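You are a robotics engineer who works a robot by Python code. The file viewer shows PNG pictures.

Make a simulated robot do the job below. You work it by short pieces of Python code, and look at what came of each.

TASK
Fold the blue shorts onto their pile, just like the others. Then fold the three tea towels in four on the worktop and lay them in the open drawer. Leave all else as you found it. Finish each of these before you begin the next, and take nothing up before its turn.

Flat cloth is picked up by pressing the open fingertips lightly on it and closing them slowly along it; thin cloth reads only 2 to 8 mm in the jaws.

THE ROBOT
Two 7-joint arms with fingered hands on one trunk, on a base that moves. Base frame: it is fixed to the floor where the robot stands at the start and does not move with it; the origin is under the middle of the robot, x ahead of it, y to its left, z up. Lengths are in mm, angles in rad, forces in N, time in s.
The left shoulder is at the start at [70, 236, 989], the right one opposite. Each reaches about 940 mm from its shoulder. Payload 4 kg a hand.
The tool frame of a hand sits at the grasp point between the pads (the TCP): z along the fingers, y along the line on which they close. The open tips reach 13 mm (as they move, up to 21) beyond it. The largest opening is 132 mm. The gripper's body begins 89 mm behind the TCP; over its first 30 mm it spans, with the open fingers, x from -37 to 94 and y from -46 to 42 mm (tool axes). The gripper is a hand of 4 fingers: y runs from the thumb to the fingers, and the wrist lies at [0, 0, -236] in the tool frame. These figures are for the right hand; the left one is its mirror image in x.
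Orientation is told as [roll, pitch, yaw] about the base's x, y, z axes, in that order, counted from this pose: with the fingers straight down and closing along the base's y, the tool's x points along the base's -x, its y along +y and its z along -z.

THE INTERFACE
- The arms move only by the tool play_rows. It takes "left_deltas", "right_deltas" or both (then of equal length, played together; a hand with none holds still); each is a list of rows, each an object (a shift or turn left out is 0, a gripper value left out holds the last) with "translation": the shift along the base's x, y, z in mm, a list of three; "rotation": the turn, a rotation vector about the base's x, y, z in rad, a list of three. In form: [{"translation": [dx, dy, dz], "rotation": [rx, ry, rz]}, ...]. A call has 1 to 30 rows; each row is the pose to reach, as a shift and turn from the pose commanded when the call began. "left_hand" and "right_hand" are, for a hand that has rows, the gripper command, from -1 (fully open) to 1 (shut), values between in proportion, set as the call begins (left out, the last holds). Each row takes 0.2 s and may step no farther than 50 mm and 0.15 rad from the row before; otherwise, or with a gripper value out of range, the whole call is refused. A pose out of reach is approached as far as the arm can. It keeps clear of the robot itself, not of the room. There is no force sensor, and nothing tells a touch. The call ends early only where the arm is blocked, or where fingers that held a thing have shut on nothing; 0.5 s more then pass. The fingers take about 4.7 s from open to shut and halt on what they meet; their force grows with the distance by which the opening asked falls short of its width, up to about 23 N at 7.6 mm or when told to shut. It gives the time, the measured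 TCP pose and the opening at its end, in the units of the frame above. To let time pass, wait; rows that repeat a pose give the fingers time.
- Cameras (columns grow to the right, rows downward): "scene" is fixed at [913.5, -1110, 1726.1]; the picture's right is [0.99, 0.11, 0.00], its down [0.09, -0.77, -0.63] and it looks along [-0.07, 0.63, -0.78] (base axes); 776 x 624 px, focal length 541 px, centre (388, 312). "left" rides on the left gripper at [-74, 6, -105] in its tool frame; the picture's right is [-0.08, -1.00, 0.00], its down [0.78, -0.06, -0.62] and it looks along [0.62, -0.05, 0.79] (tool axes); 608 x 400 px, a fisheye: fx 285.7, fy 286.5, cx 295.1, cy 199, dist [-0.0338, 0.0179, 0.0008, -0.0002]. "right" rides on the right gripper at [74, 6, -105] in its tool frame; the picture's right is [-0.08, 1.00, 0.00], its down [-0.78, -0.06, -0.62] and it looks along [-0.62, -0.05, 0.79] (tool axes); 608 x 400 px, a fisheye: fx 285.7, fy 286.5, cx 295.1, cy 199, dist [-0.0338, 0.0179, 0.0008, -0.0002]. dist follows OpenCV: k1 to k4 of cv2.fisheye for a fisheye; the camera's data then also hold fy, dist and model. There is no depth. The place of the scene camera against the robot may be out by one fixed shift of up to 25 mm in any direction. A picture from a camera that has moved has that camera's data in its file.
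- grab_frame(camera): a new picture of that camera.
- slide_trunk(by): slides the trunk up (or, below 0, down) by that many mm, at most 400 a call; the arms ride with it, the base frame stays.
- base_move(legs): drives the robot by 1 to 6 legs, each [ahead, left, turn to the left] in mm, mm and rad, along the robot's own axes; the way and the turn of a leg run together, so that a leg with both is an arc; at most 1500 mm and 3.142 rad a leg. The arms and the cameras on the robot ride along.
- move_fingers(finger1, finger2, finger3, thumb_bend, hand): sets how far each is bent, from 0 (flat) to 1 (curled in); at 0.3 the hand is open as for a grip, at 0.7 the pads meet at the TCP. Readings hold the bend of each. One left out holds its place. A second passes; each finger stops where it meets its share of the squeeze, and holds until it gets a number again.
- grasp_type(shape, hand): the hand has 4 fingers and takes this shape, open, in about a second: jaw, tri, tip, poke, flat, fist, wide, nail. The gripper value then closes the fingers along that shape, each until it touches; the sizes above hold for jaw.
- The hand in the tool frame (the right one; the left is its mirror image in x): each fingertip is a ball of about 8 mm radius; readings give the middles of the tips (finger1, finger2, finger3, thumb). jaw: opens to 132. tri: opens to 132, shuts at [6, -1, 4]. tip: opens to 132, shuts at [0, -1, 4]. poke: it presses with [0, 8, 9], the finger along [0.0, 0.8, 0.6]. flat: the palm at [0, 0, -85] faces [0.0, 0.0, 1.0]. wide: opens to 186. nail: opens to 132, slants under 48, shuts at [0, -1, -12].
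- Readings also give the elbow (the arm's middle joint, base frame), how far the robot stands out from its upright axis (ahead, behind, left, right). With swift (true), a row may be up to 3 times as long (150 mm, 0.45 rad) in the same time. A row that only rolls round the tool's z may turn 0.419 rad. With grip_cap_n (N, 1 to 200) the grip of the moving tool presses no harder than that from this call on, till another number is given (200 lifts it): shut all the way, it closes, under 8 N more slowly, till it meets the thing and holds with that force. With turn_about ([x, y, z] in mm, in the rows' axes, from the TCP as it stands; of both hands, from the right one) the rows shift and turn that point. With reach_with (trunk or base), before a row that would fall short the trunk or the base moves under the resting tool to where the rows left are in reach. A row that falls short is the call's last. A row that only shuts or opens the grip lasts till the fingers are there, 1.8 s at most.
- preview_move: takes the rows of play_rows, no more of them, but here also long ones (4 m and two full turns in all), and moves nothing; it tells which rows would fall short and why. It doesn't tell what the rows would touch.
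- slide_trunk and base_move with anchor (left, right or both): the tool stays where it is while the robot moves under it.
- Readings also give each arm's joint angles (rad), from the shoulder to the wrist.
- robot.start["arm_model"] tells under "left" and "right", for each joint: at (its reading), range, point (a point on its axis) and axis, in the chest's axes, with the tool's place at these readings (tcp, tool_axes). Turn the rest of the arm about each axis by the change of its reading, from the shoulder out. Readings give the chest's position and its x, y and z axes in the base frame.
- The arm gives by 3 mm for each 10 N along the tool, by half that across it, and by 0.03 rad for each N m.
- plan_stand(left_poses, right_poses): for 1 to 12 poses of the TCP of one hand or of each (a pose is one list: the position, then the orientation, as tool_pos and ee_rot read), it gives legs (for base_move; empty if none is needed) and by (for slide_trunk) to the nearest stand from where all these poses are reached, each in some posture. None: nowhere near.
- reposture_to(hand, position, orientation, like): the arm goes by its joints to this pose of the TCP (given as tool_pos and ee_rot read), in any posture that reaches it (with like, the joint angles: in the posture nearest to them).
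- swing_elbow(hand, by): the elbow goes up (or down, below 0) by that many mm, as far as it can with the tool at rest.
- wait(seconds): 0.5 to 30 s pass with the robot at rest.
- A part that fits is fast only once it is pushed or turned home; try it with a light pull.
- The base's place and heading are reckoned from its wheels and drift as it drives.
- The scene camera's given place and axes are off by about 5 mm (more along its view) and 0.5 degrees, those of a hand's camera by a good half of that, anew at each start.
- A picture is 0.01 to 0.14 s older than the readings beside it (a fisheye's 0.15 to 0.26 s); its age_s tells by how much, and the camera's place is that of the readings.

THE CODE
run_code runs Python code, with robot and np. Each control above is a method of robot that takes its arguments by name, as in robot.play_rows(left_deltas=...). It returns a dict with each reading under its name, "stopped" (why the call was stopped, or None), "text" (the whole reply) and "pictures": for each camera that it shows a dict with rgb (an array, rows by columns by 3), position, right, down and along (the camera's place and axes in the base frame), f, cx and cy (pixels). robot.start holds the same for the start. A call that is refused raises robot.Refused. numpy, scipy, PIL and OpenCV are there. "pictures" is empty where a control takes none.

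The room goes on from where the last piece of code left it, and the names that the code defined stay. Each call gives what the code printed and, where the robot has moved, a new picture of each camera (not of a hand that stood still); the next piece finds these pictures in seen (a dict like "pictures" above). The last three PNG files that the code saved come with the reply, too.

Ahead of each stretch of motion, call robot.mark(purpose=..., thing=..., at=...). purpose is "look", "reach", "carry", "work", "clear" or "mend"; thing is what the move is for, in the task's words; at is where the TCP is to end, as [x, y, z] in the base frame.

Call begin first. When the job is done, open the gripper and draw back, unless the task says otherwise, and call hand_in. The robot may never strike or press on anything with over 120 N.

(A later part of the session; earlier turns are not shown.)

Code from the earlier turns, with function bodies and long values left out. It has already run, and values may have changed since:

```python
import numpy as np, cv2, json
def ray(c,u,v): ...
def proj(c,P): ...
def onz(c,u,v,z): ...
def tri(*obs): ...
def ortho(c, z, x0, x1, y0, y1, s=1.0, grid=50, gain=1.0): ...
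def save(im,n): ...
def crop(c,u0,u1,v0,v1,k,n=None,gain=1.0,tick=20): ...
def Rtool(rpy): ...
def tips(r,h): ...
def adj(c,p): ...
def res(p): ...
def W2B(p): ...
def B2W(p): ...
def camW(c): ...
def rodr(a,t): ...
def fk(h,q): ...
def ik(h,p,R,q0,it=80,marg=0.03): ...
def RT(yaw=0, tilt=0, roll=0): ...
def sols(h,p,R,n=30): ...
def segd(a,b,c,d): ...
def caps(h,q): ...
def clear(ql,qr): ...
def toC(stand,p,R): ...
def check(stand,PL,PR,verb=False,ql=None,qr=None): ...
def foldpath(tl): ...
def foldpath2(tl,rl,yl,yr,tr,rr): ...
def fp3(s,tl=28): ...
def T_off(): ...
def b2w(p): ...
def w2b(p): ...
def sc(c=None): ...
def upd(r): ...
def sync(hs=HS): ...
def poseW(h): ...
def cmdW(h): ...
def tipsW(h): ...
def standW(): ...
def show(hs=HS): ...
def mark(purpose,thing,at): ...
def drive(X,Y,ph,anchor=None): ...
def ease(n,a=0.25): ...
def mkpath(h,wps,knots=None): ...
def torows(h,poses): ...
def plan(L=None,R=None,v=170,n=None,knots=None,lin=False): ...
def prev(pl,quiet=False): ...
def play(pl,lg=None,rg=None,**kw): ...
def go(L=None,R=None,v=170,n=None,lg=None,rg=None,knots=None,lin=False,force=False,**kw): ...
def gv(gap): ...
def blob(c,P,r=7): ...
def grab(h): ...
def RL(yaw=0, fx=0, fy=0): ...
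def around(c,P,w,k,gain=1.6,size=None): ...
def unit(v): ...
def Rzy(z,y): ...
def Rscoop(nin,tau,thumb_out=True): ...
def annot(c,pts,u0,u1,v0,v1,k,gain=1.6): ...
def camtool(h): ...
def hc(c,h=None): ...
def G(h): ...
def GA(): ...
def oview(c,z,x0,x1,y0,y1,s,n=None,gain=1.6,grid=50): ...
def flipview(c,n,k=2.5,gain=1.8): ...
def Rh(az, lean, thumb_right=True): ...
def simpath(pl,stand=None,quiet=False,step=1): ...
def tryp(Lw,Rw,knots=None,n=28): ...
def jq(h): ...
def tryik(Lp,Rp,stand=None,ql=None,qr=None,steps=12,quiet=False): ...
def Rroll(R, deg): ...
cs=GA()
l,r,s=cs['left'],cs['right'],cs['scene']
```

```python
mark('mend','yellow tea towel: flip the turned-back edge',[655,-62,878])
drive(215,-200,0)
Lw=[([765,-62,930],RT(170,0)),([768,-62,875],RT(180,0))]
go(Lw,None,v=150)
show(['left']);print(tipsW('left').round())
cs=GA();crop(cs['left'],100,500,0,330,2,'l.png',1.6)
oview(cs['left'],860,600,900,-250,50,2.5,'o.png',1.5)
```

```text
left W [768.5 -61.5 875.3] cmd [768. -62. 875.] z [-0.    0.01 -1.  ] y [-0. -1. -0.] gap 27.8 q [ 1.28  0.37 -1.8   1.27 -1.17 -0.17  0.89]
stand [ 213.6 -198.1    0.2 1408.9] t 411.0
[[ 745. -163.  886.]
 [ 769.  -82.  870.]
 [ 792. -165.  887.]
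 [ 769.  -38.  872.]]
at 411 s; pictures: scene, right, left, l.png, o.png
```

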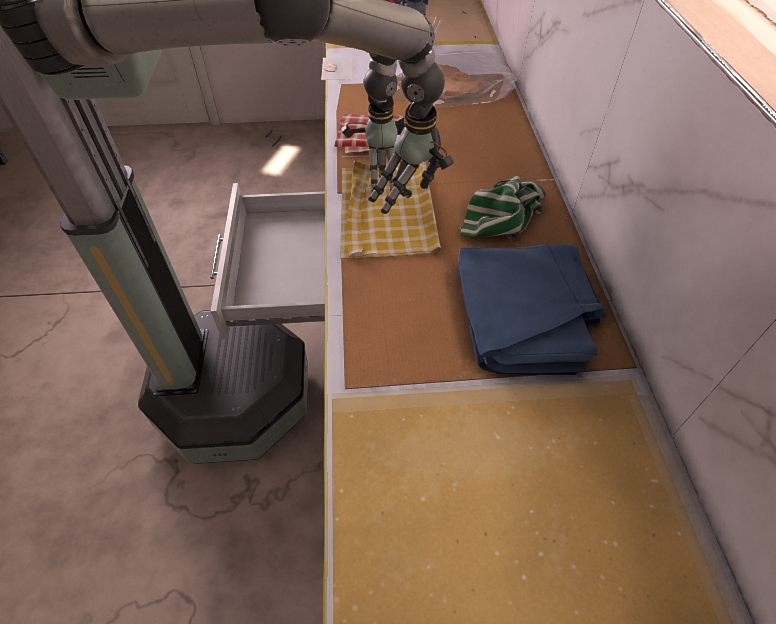

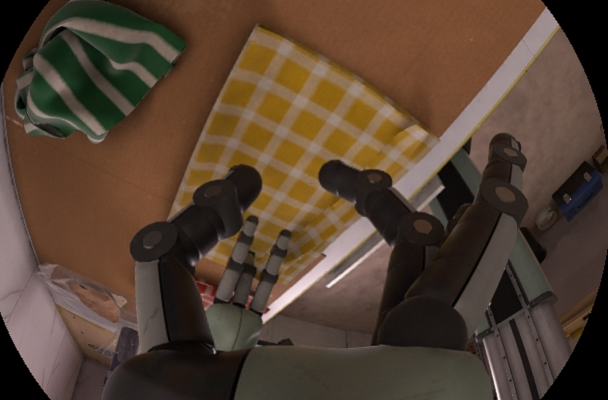

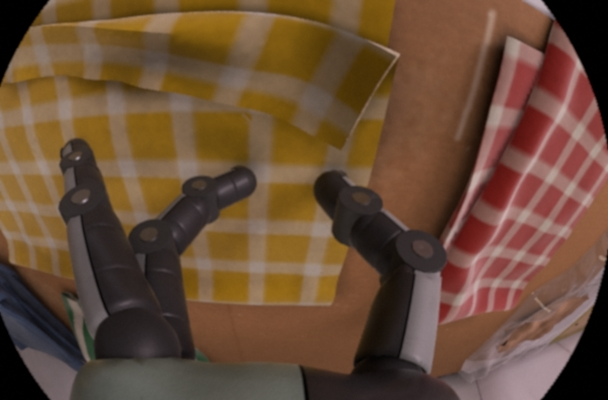

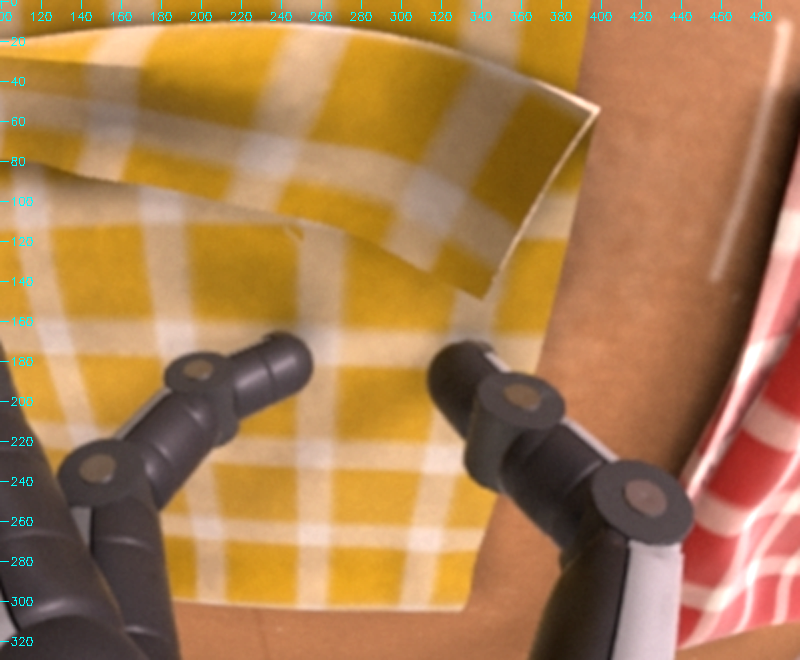

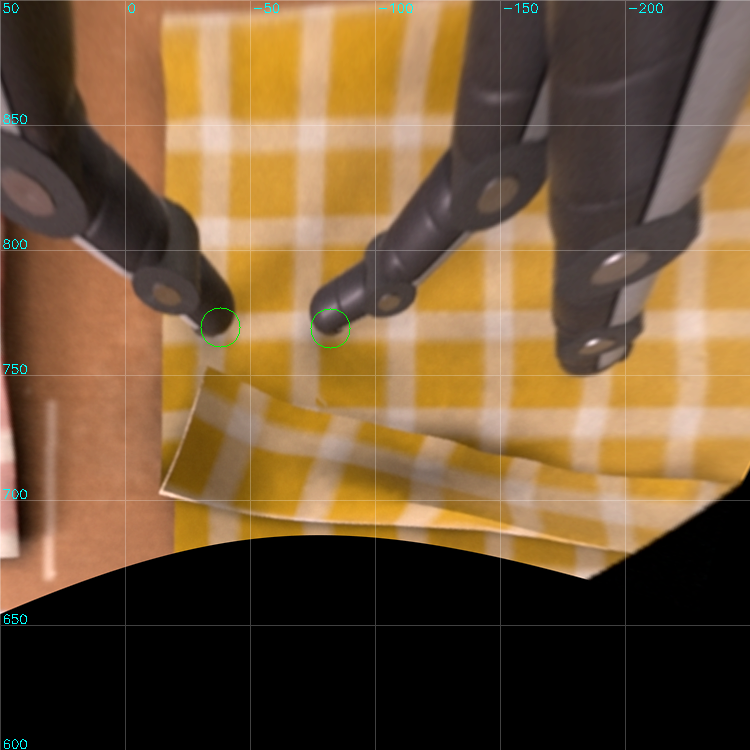

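```python
l2=cs['left']
for nm,a,b in[('bottom stripe x',(260,167),(363,124)),('corner',(341,149),(383,97)),('e1',(303,130),(363,100)),('e2',(223,101),(328,112)),('e3',(155,88),(296,133)),('e4',(108,79),(268,147)),('x1',(316,100),(360,89)),('x2',(237,77),(325,105)),('x3',(157,60),(291,122)),('foldend',(399,53),(373,55))]:
    print(nm,tri((l2,*a),(l,*b)))
```

```text
bottom stripe x (array([755. , -70.4, 877.9]), [0.4, 0.4])
corner (array([744.2, -36.9, 876.2]), [0.7, 0.7])
e1 (array([740.1, -54.1, 867.5]), [1.9, 1.9])
e2 (array([734.2, -92.2, 853.3]), [1.4, 1.4])
e3 (array([ 727.5, -130.9,  853.2]), [4.2, 4.2])
e4 (array([ 724.3, -171.4,  839.8]), [5.9, 5.9])
x1 (array([726.4, -49.3, 867.9]), [1.0, 1.0])
x2 (array([719.5, -84.9, 862.2]), [2.7, 2.7])
x3 (array([ 712.4, -125.2,  855.1]), [2.3, 2.3])
foldend (array([701.1, -19.2, 874. ]), [0.1, 0.1])
at 411 s; pictures: none, as the robot has not moved
```

```python
go([([750,-66,873],RT(180)),([715,-66,873],RT(180))],None,n=5)
c0=G('left');print(poseW('left')[0].round(1))
crop(c0,60,500,0,330,2,'l0.png',1.6)
```

```text
[714.6 -65.3 874.1]
at 412 s; pictures: scene, left, l0.png
```

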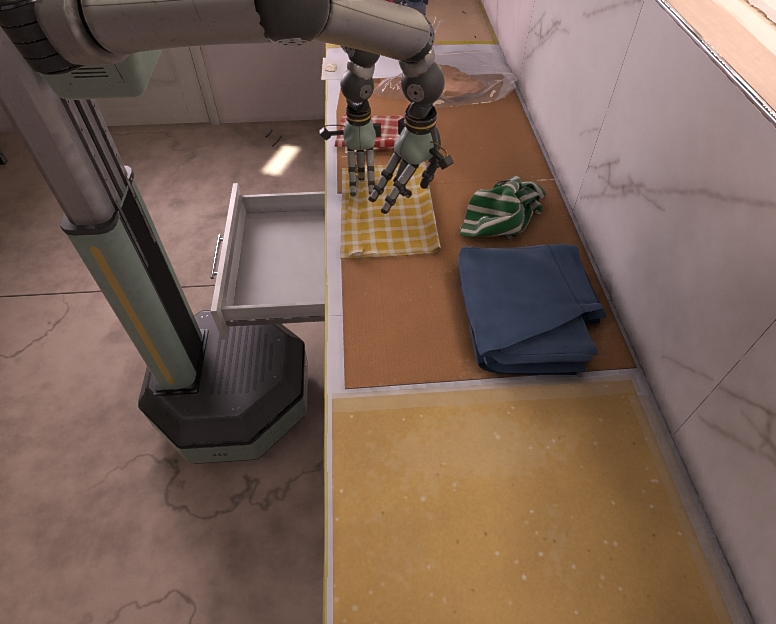

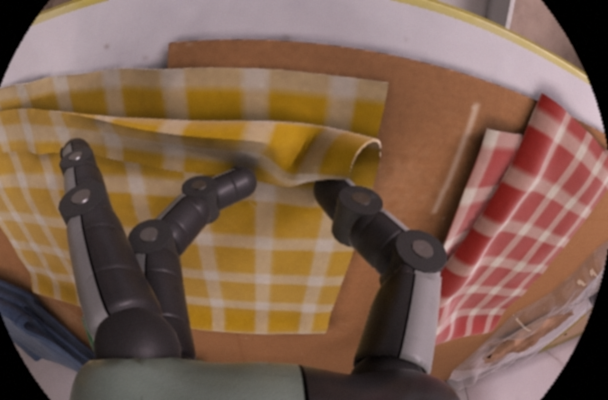

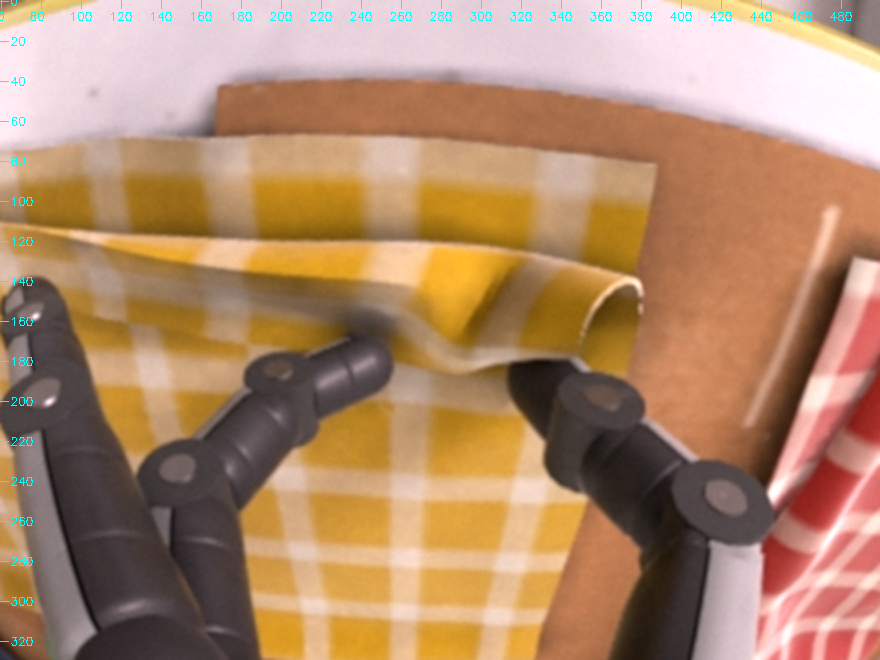

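```python
p=np.array([708,-64,876.])
go([p],None,n=2)
go([p],None,n=6,lg=1)
c0=G('left');crop(c0,160,420,60,260,3,'l0.png',1.6)
go([([700,-62,900],RT(178)),([680,-58,912],RT(175))],None,n=6)
cs=GA();show(['left'])
crop(cs['left'],0,500,0,330,2,'l.png',1.6)
oview(cs['right'],860,600,950,-420,50,2,'r.png',1.5)
```

```text
left W [679.7 -57.6 913.2] cmd [680. -58. 912.] z [ 0.  0. -1.] y [-0.09 -1.   -0.  ] gap 0.0 q [ 1.29  0.55 -1.77  1.73 -1.27 -0.3   1.07]
stand [ 213.6 -198.1    0.2 1408.9] t 417.9
at 418 s; pictures: scene, left, l0.png, l.png, r.png
```

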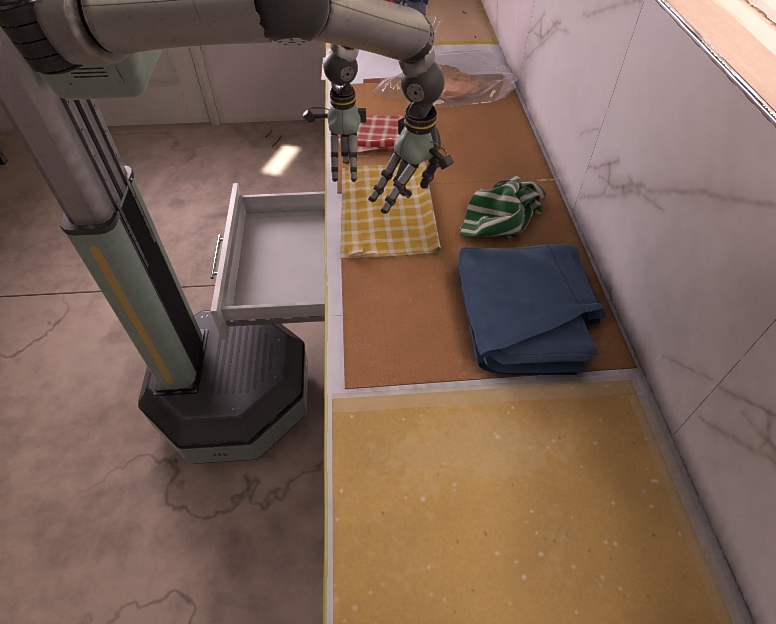

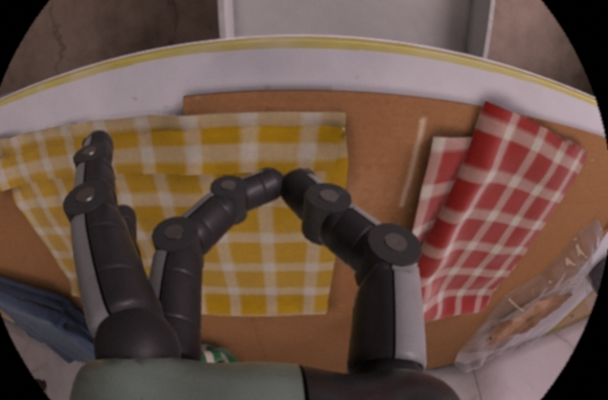

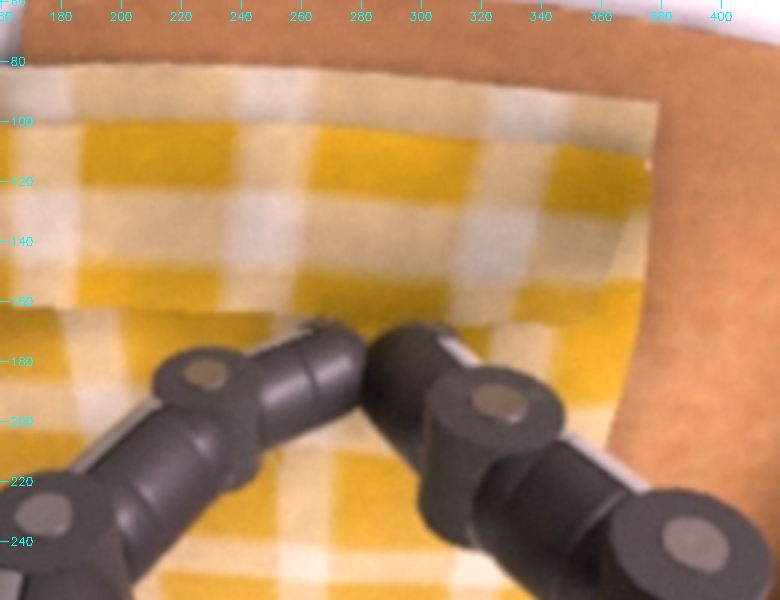

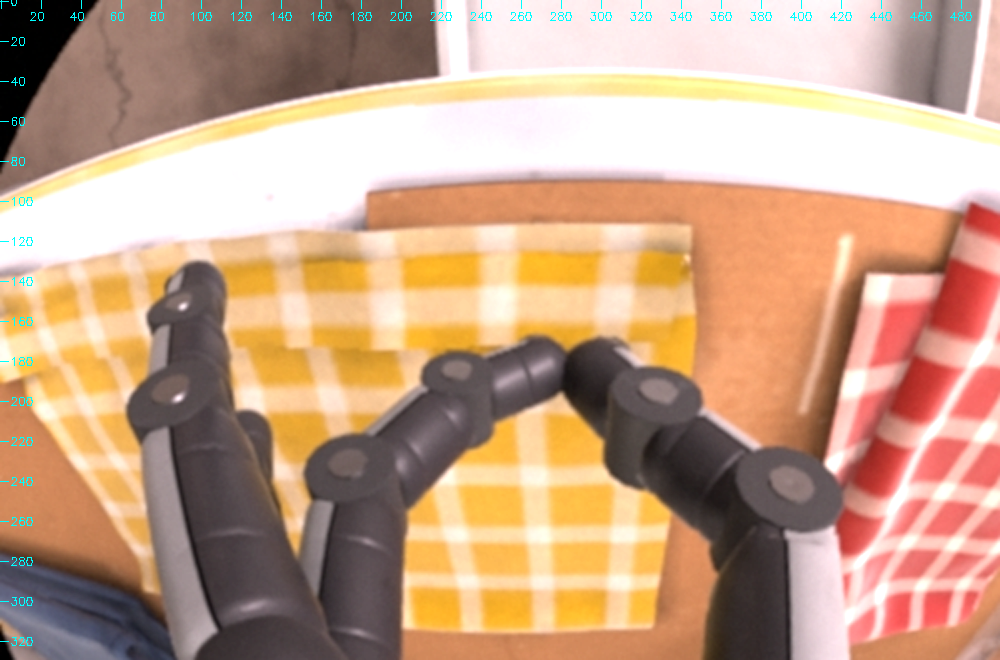

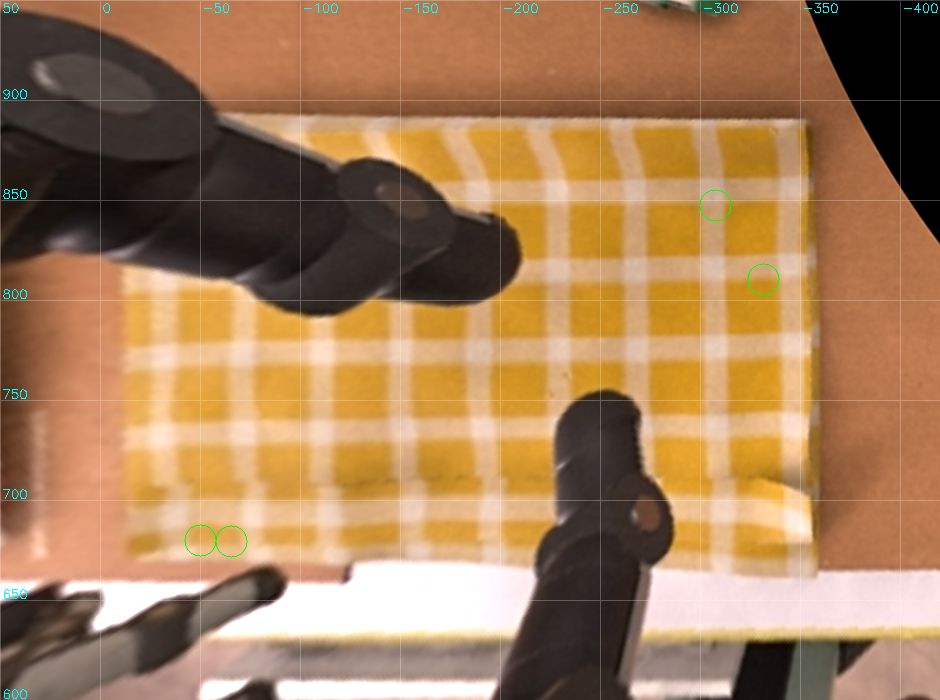

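```python
Lw=[([660,-10,975],RT(175,-15))]
Rw=[([760,-360,940],RT(165)),([735,-366,876],RT(180))]
if tryp(Lw,Rw+[([660,-366,876],RT(180)),([660,-150,876],RT(180))],None,16):
    mark('mend','yellow tea towel: open the turned-back edge',[735,-366,876])
    go(Lw,Rw,v=160,lg=gv(30))
    show(['right']);print(tipsW('right').round())
    cs=GA();crop(cs['right'],60,400,80,330,3,'r.png',1.7)
    crop(cs['left'],60,400,60,260,3,'l.png',1.7)
```

```text
n 18 every row is in reach
right W [ 735.5 -365.   876.6] cmd [ 735. -366.  876.] z [-0.  0. -1.] y [ 0. -1. -0.] gap 28.9 q [ 1.48  0.43 -2.18  1.51 -0.92 -0.04 -2.05]
stand [ 213.6 -198.1    0.2 1409.5] t 421.5
[[ 759. -468.  889.]
 [ 735. -386.  871.]
 [ 713. -463.  885.]
 [ 736. -342.  874.]]
at 422 s; pictures: scene, right, left, r.png, l.png
```

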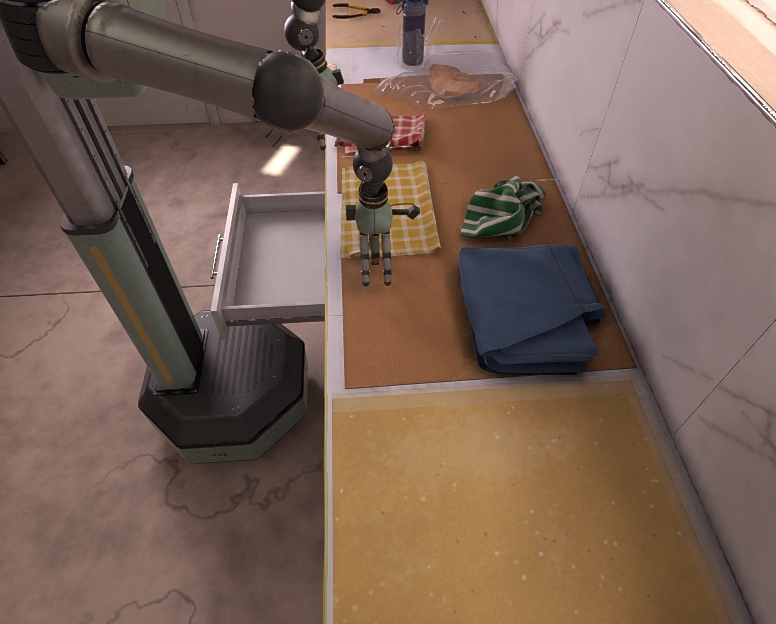

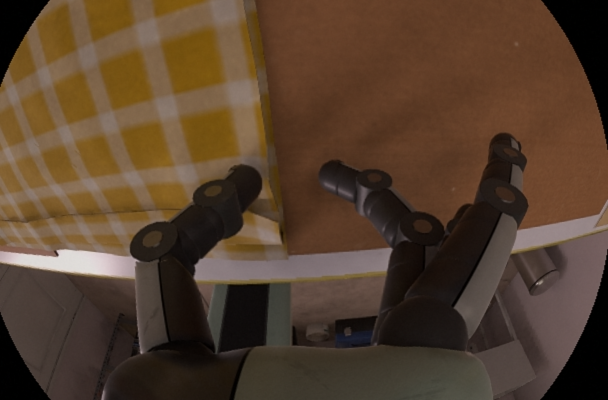

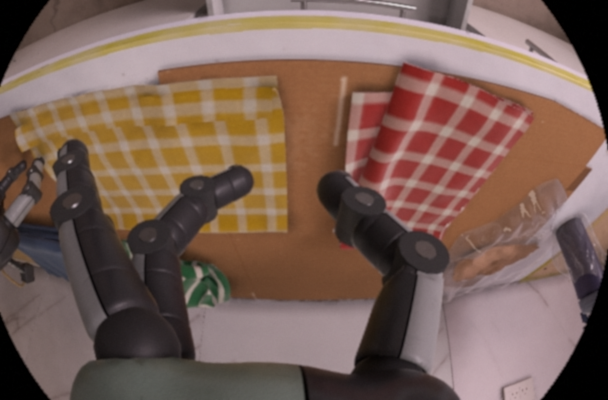

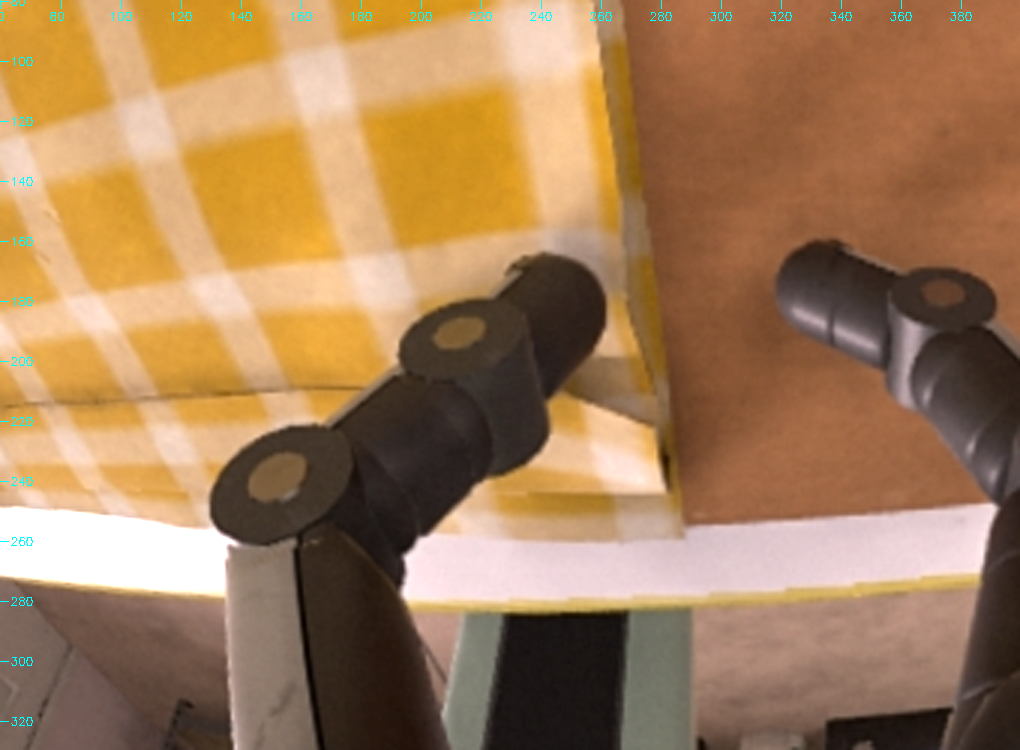

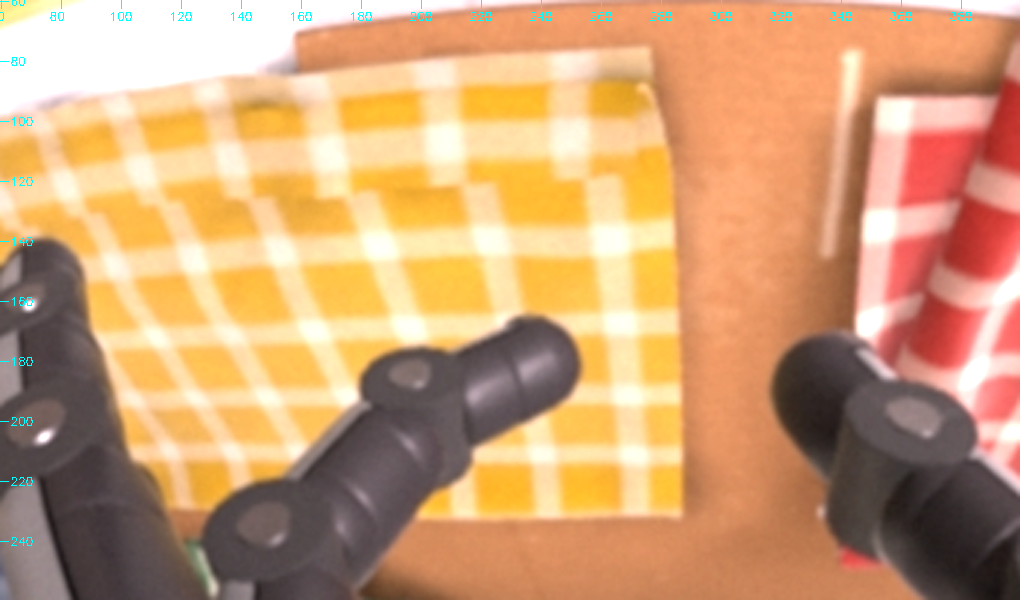

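```python
go(None,[([722,-372,873],RT(180)),([684,-369,874],RT(180))],n=6)
cs=GA();print(poseW('right')[0].round(1))
crop(cs['right'],60,400,80,330,3,'r.png',1.7)
crop(cs['left'],0,200,80,200,5,'l.png',1.7)
```

```text
[ 684.1 -368.7  874.7]
at 423 s; pictures: scene, right, r.png, l.png
```

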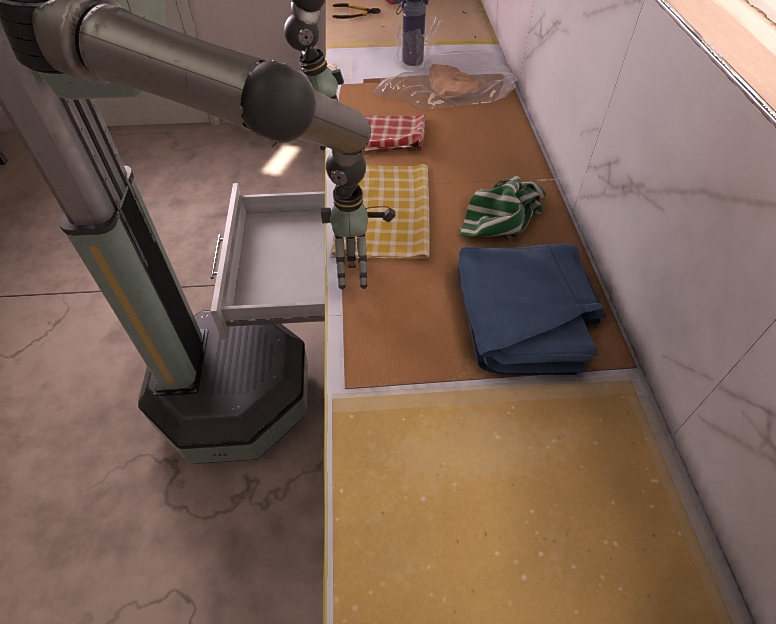

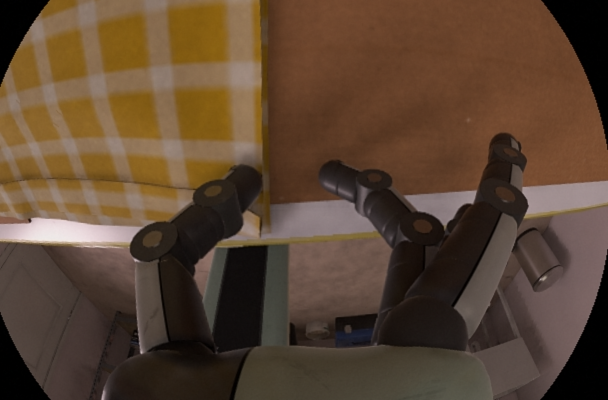

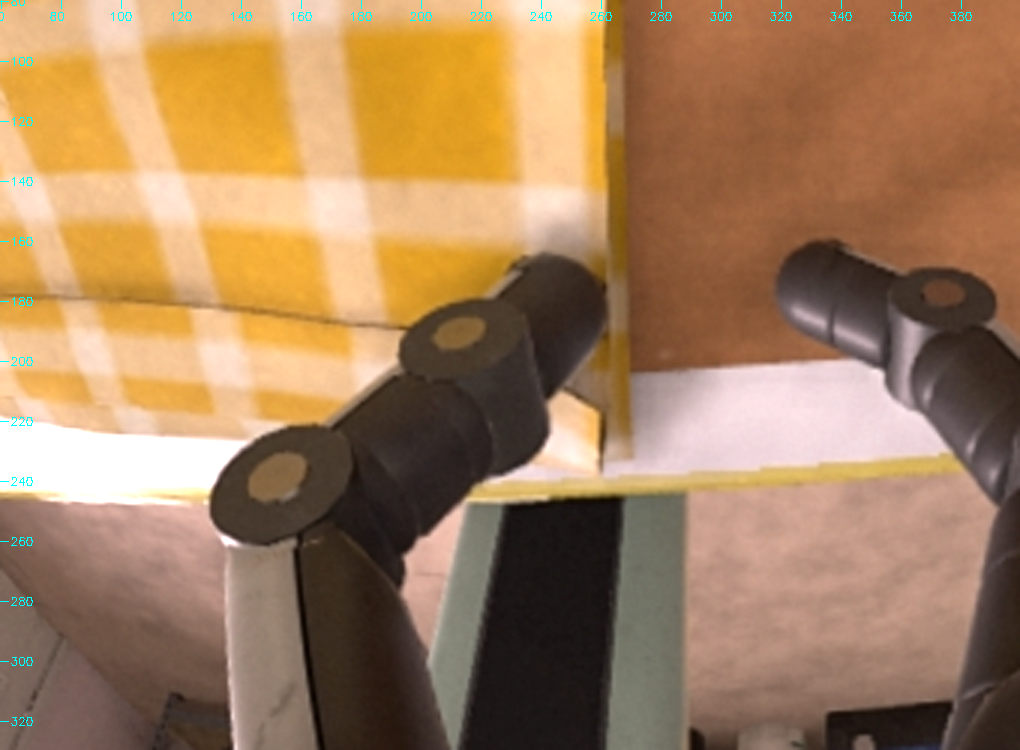

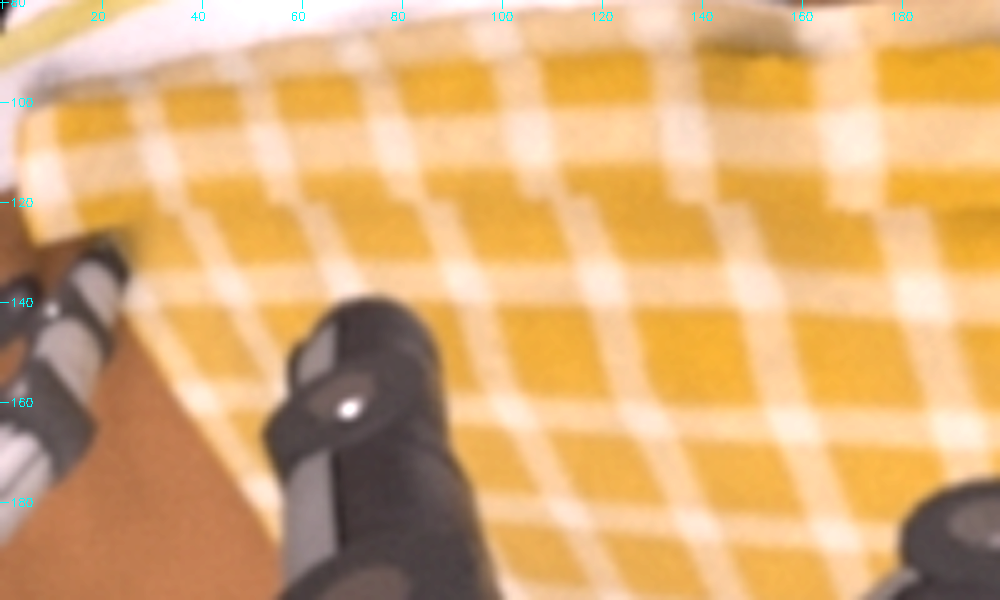

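```python
rA=cs['right']
go(None,[([690,-366,892],RT(180)),([655,-352,897],RT(180))],n=5)
cs=GA();rB=cs['right']
crop(rB,180,400,100,260,5,'r.png',1.7,10)
for z in(865,871,877): print(z,onz(rA,259,217,z).round(),onz(rA,260,238,z).round())
```

```text
865 [ 657. -349.  865.] [ 640. -347.  865.]
871 [ 662. -350.  871.] [ 646. -348.  871.]
877 [ 668. -352.  877.] [ 652. -350.  877.]
at 425 s; pictures: scene, right, r.png
```

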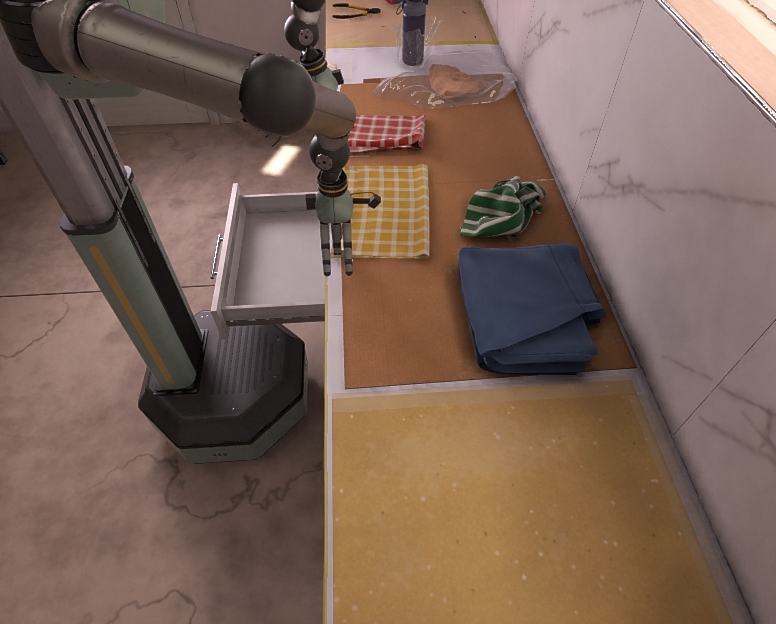

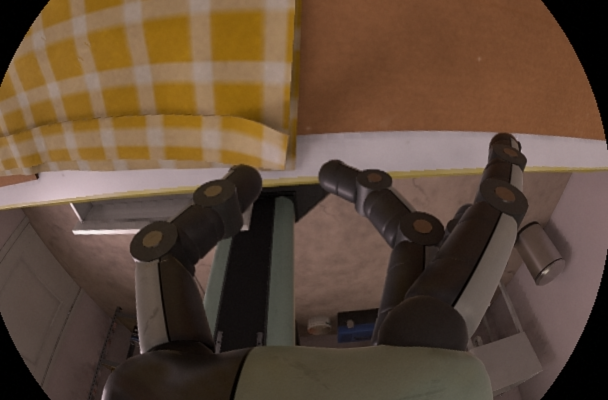

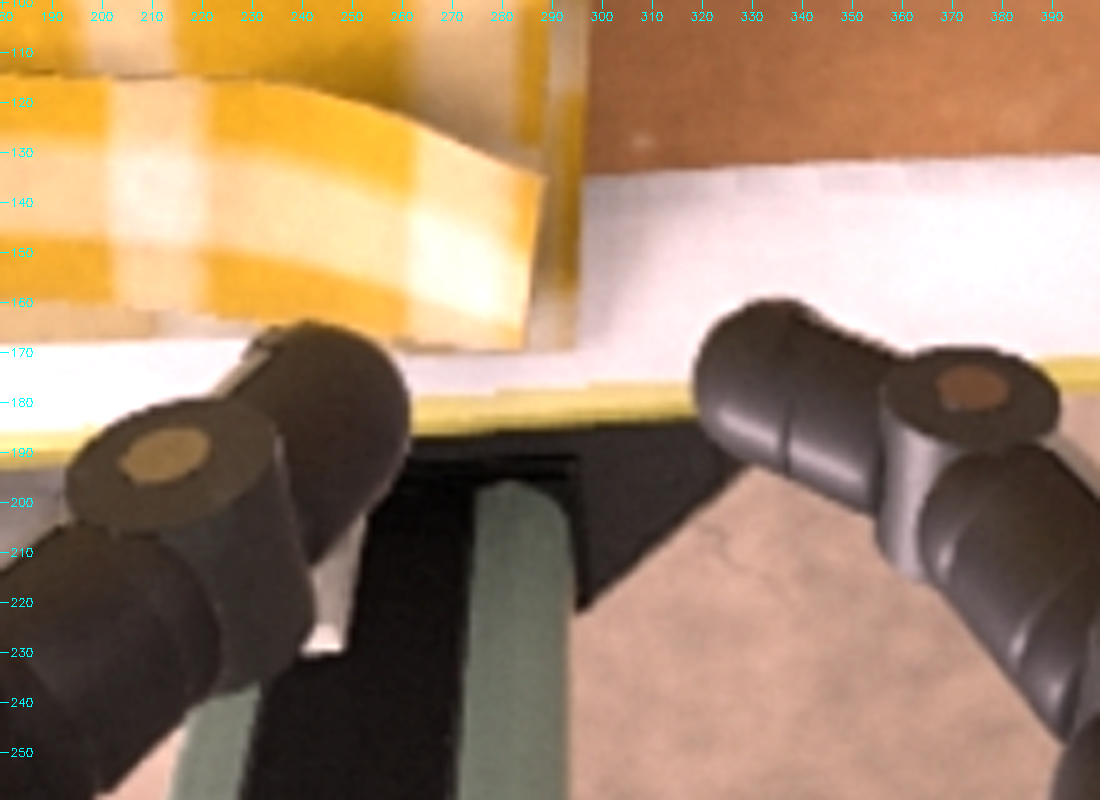

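```python
print(tri((rB,288,135),(rA,259,217)),tri((rB,284,170),(rA,260,238)),tri((rB,296,169),(rA,270,233)))
print([onz(rB,u,v,858).round() for u,v in((230,116),(210,161),(296,169),(296,135))])
print(tipsW('right').round())
```

```text
(array([ 675.4, -352.7,  885.2]), [1.0, 1.0]) (array([ 647.4, -347.6,  871.7]), [0.9, 0.9]) (array([ 643.5, -353.3,  864.4]), [0.0, 0.0])
[array([ 678., -318.,  858.]), array([ 650., -300.,  858.]), array([ 639., -353.,  858.]), array([ 663., -355.,  858.])]
[[ 679. -453.  910.]
 [ 655. -372.  892.]
 [ 633. -448.  906.]
 [ 656. -328.  895.]]
at 425 s; pictures: none, as the robot has not moved
```

```python
p=np.array([661,-345,871.])
go(None,[([661,-347,885],RT(178)),(p,RT(178))],n=4)
c0=G('right')
go(None,[p],n=7,rg=1)
c1=G('right');show(['right'])
crop(c0,180,400,100,260,4,'r0.png',1.7,10);crop(c1,180,400,100,260,4,'r1.png',1.7,10)
```

```text
right W [ 660.8 -344.   872. ] cmd [ 661. -345.  871.] z [ 0.  0. -1.] y [-0.03 -1.    0.  ] gap 0.0 q [ 1.45  0.47 -2.16  1.75 -0.95 -0.22 -1.87]
stand [ 213.6 -198.1    0.2 1409.3] t 430.0
at 430 s; pictures: scene, right, r0.png, r1.png
```

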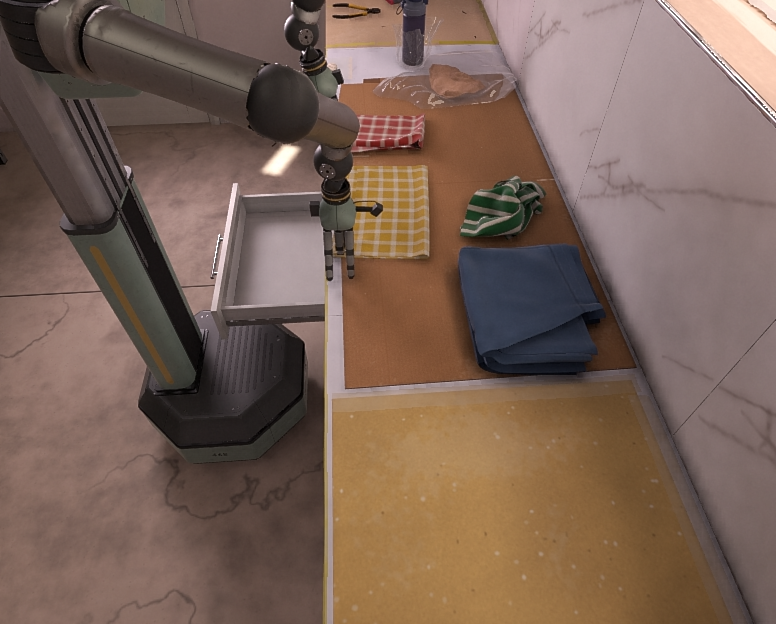

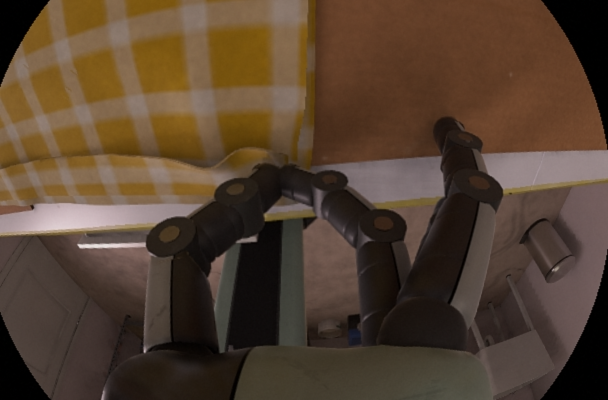

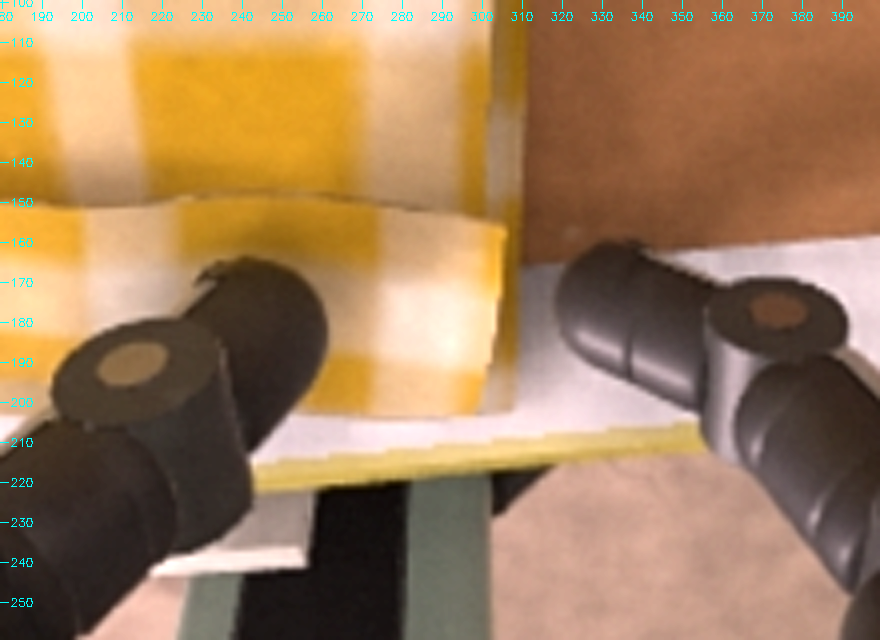

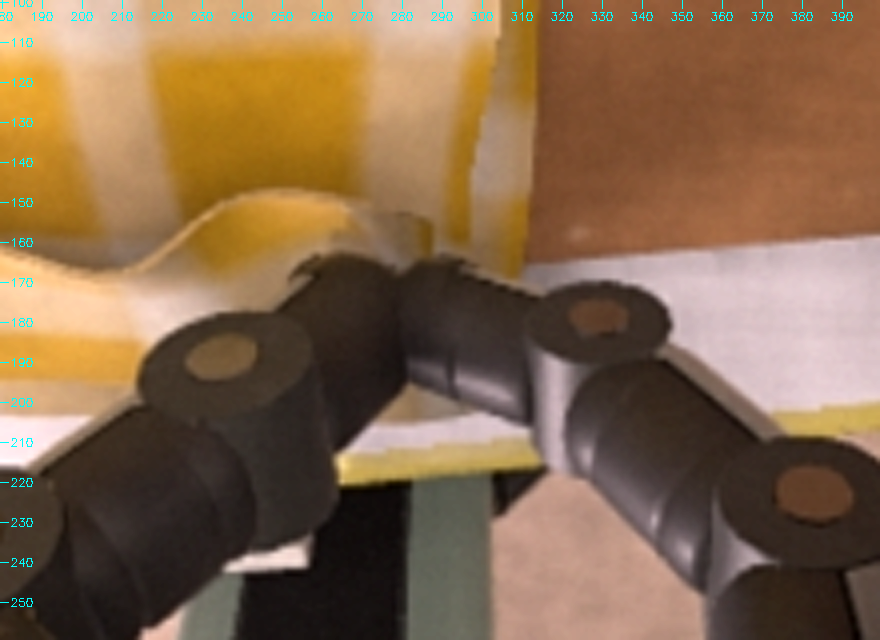

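```python
go(None,[([659,-345,895],RT(178))],n=4)
cs=GA();crop(cs['right'],100,400,60,260,4,'r.png',1.7,10)
```

```text
at 431 s; pictures: scene, right, r.png
```

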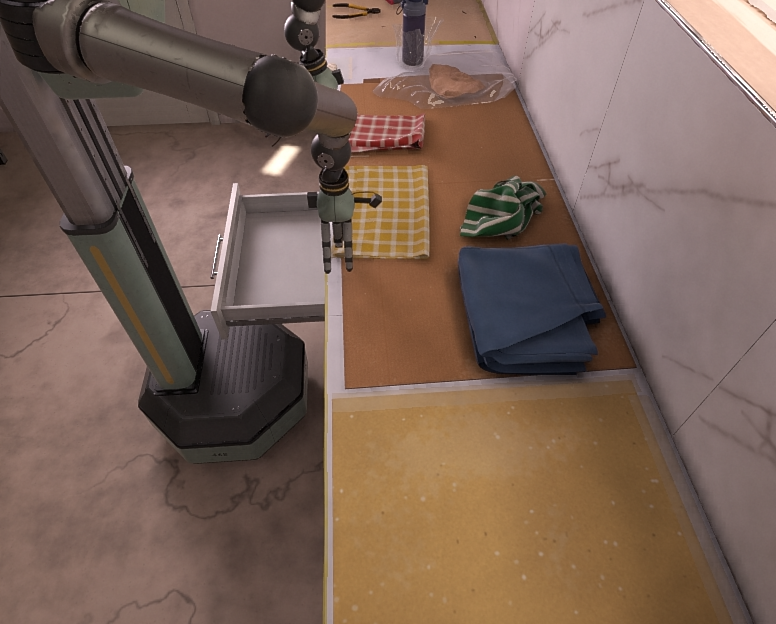

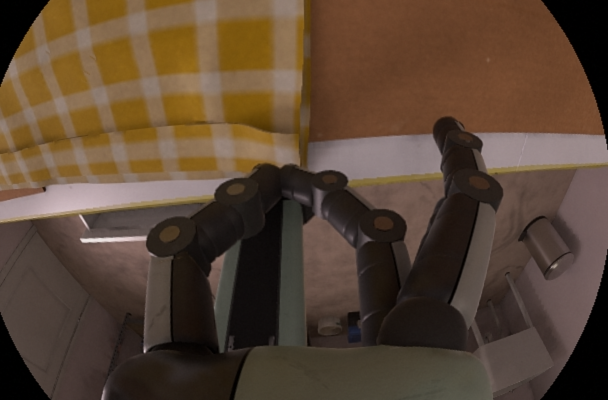

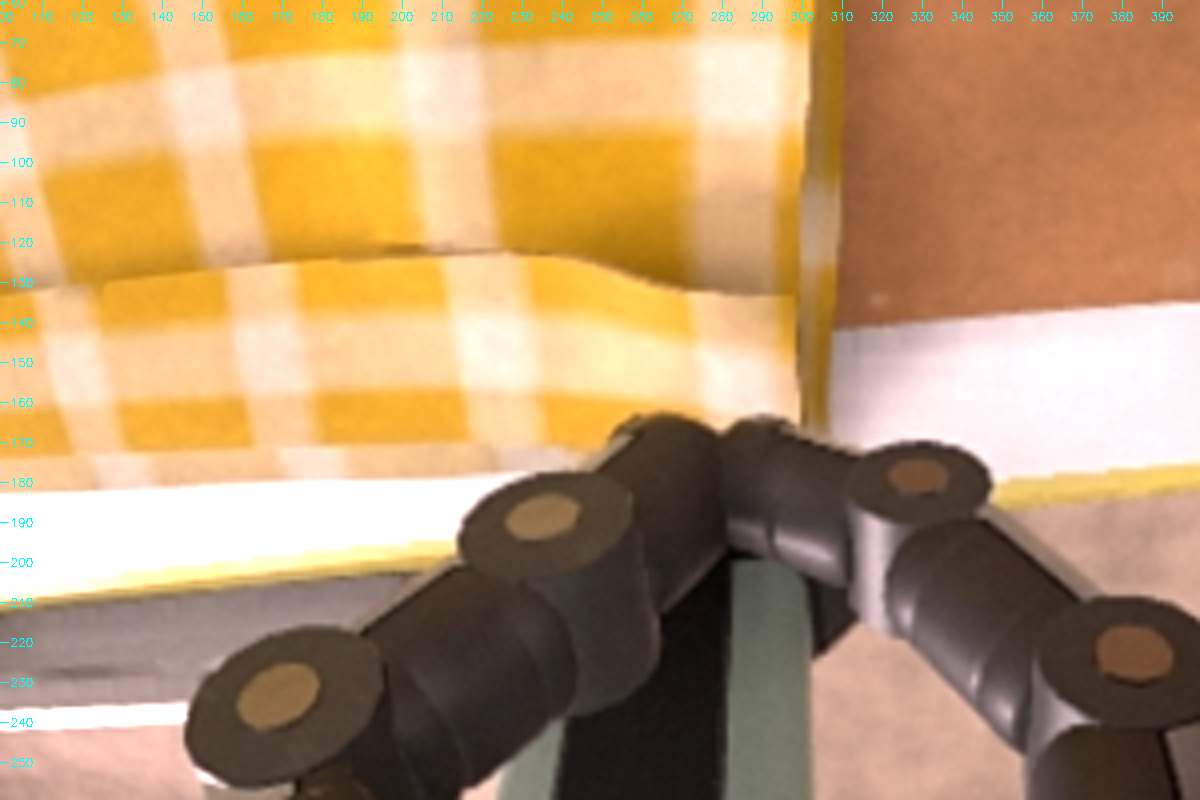

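```python
mark('mend','yellow tea towel: take it by the fold to open the hem',[862,-335,925])
Lw=[([780,-40,970],RL(125,0,-5)),([875,-50,925],RL(88,0,-12))]
Rw=[([760,-345,955],RT(135)),([862,-335,925],RL(88,0,8))]
if tryp(Lw+[([875,-50,868],RL(88,0,-12))],Rw+[([862,-335,868],RL(88,0,8))],None,14):
    go(Lw,Rw,v=180,lg=gv(28),rg=gv(28))
    show();cs=GA()
    crop(cs['left'],130,450,40,300,3,'l.png',1.6)
    crop(cs['right'],130,450,40,300,3,'r.png',1.7)
```

```text
n 15 every row is in reach
left W [874.7 -49.9 924.8] cmd [875. -50. 925.] z [ 0.   -0.21 -0.98] y [-1.    0.03 -0.01] gap 28.1 q [ 1.43  0.29 -1.98  0.88 -0.99  0.33 -0.92]
right W [ 862.6 -334.1  925.6] cmd [ 862. -335.  925.] z [ 0.    0.14 -0.99] y [-1.    0.04  0.  ] gap 28.6 q [ 1.39  0.3  -1.84  0.93 -1.12  0.16 -0.86]
stand [ 213.6 -198.1    0.2 1408.5] t 435.8
at 436 s; pictures: scene, right, left, l.png, r.png
```

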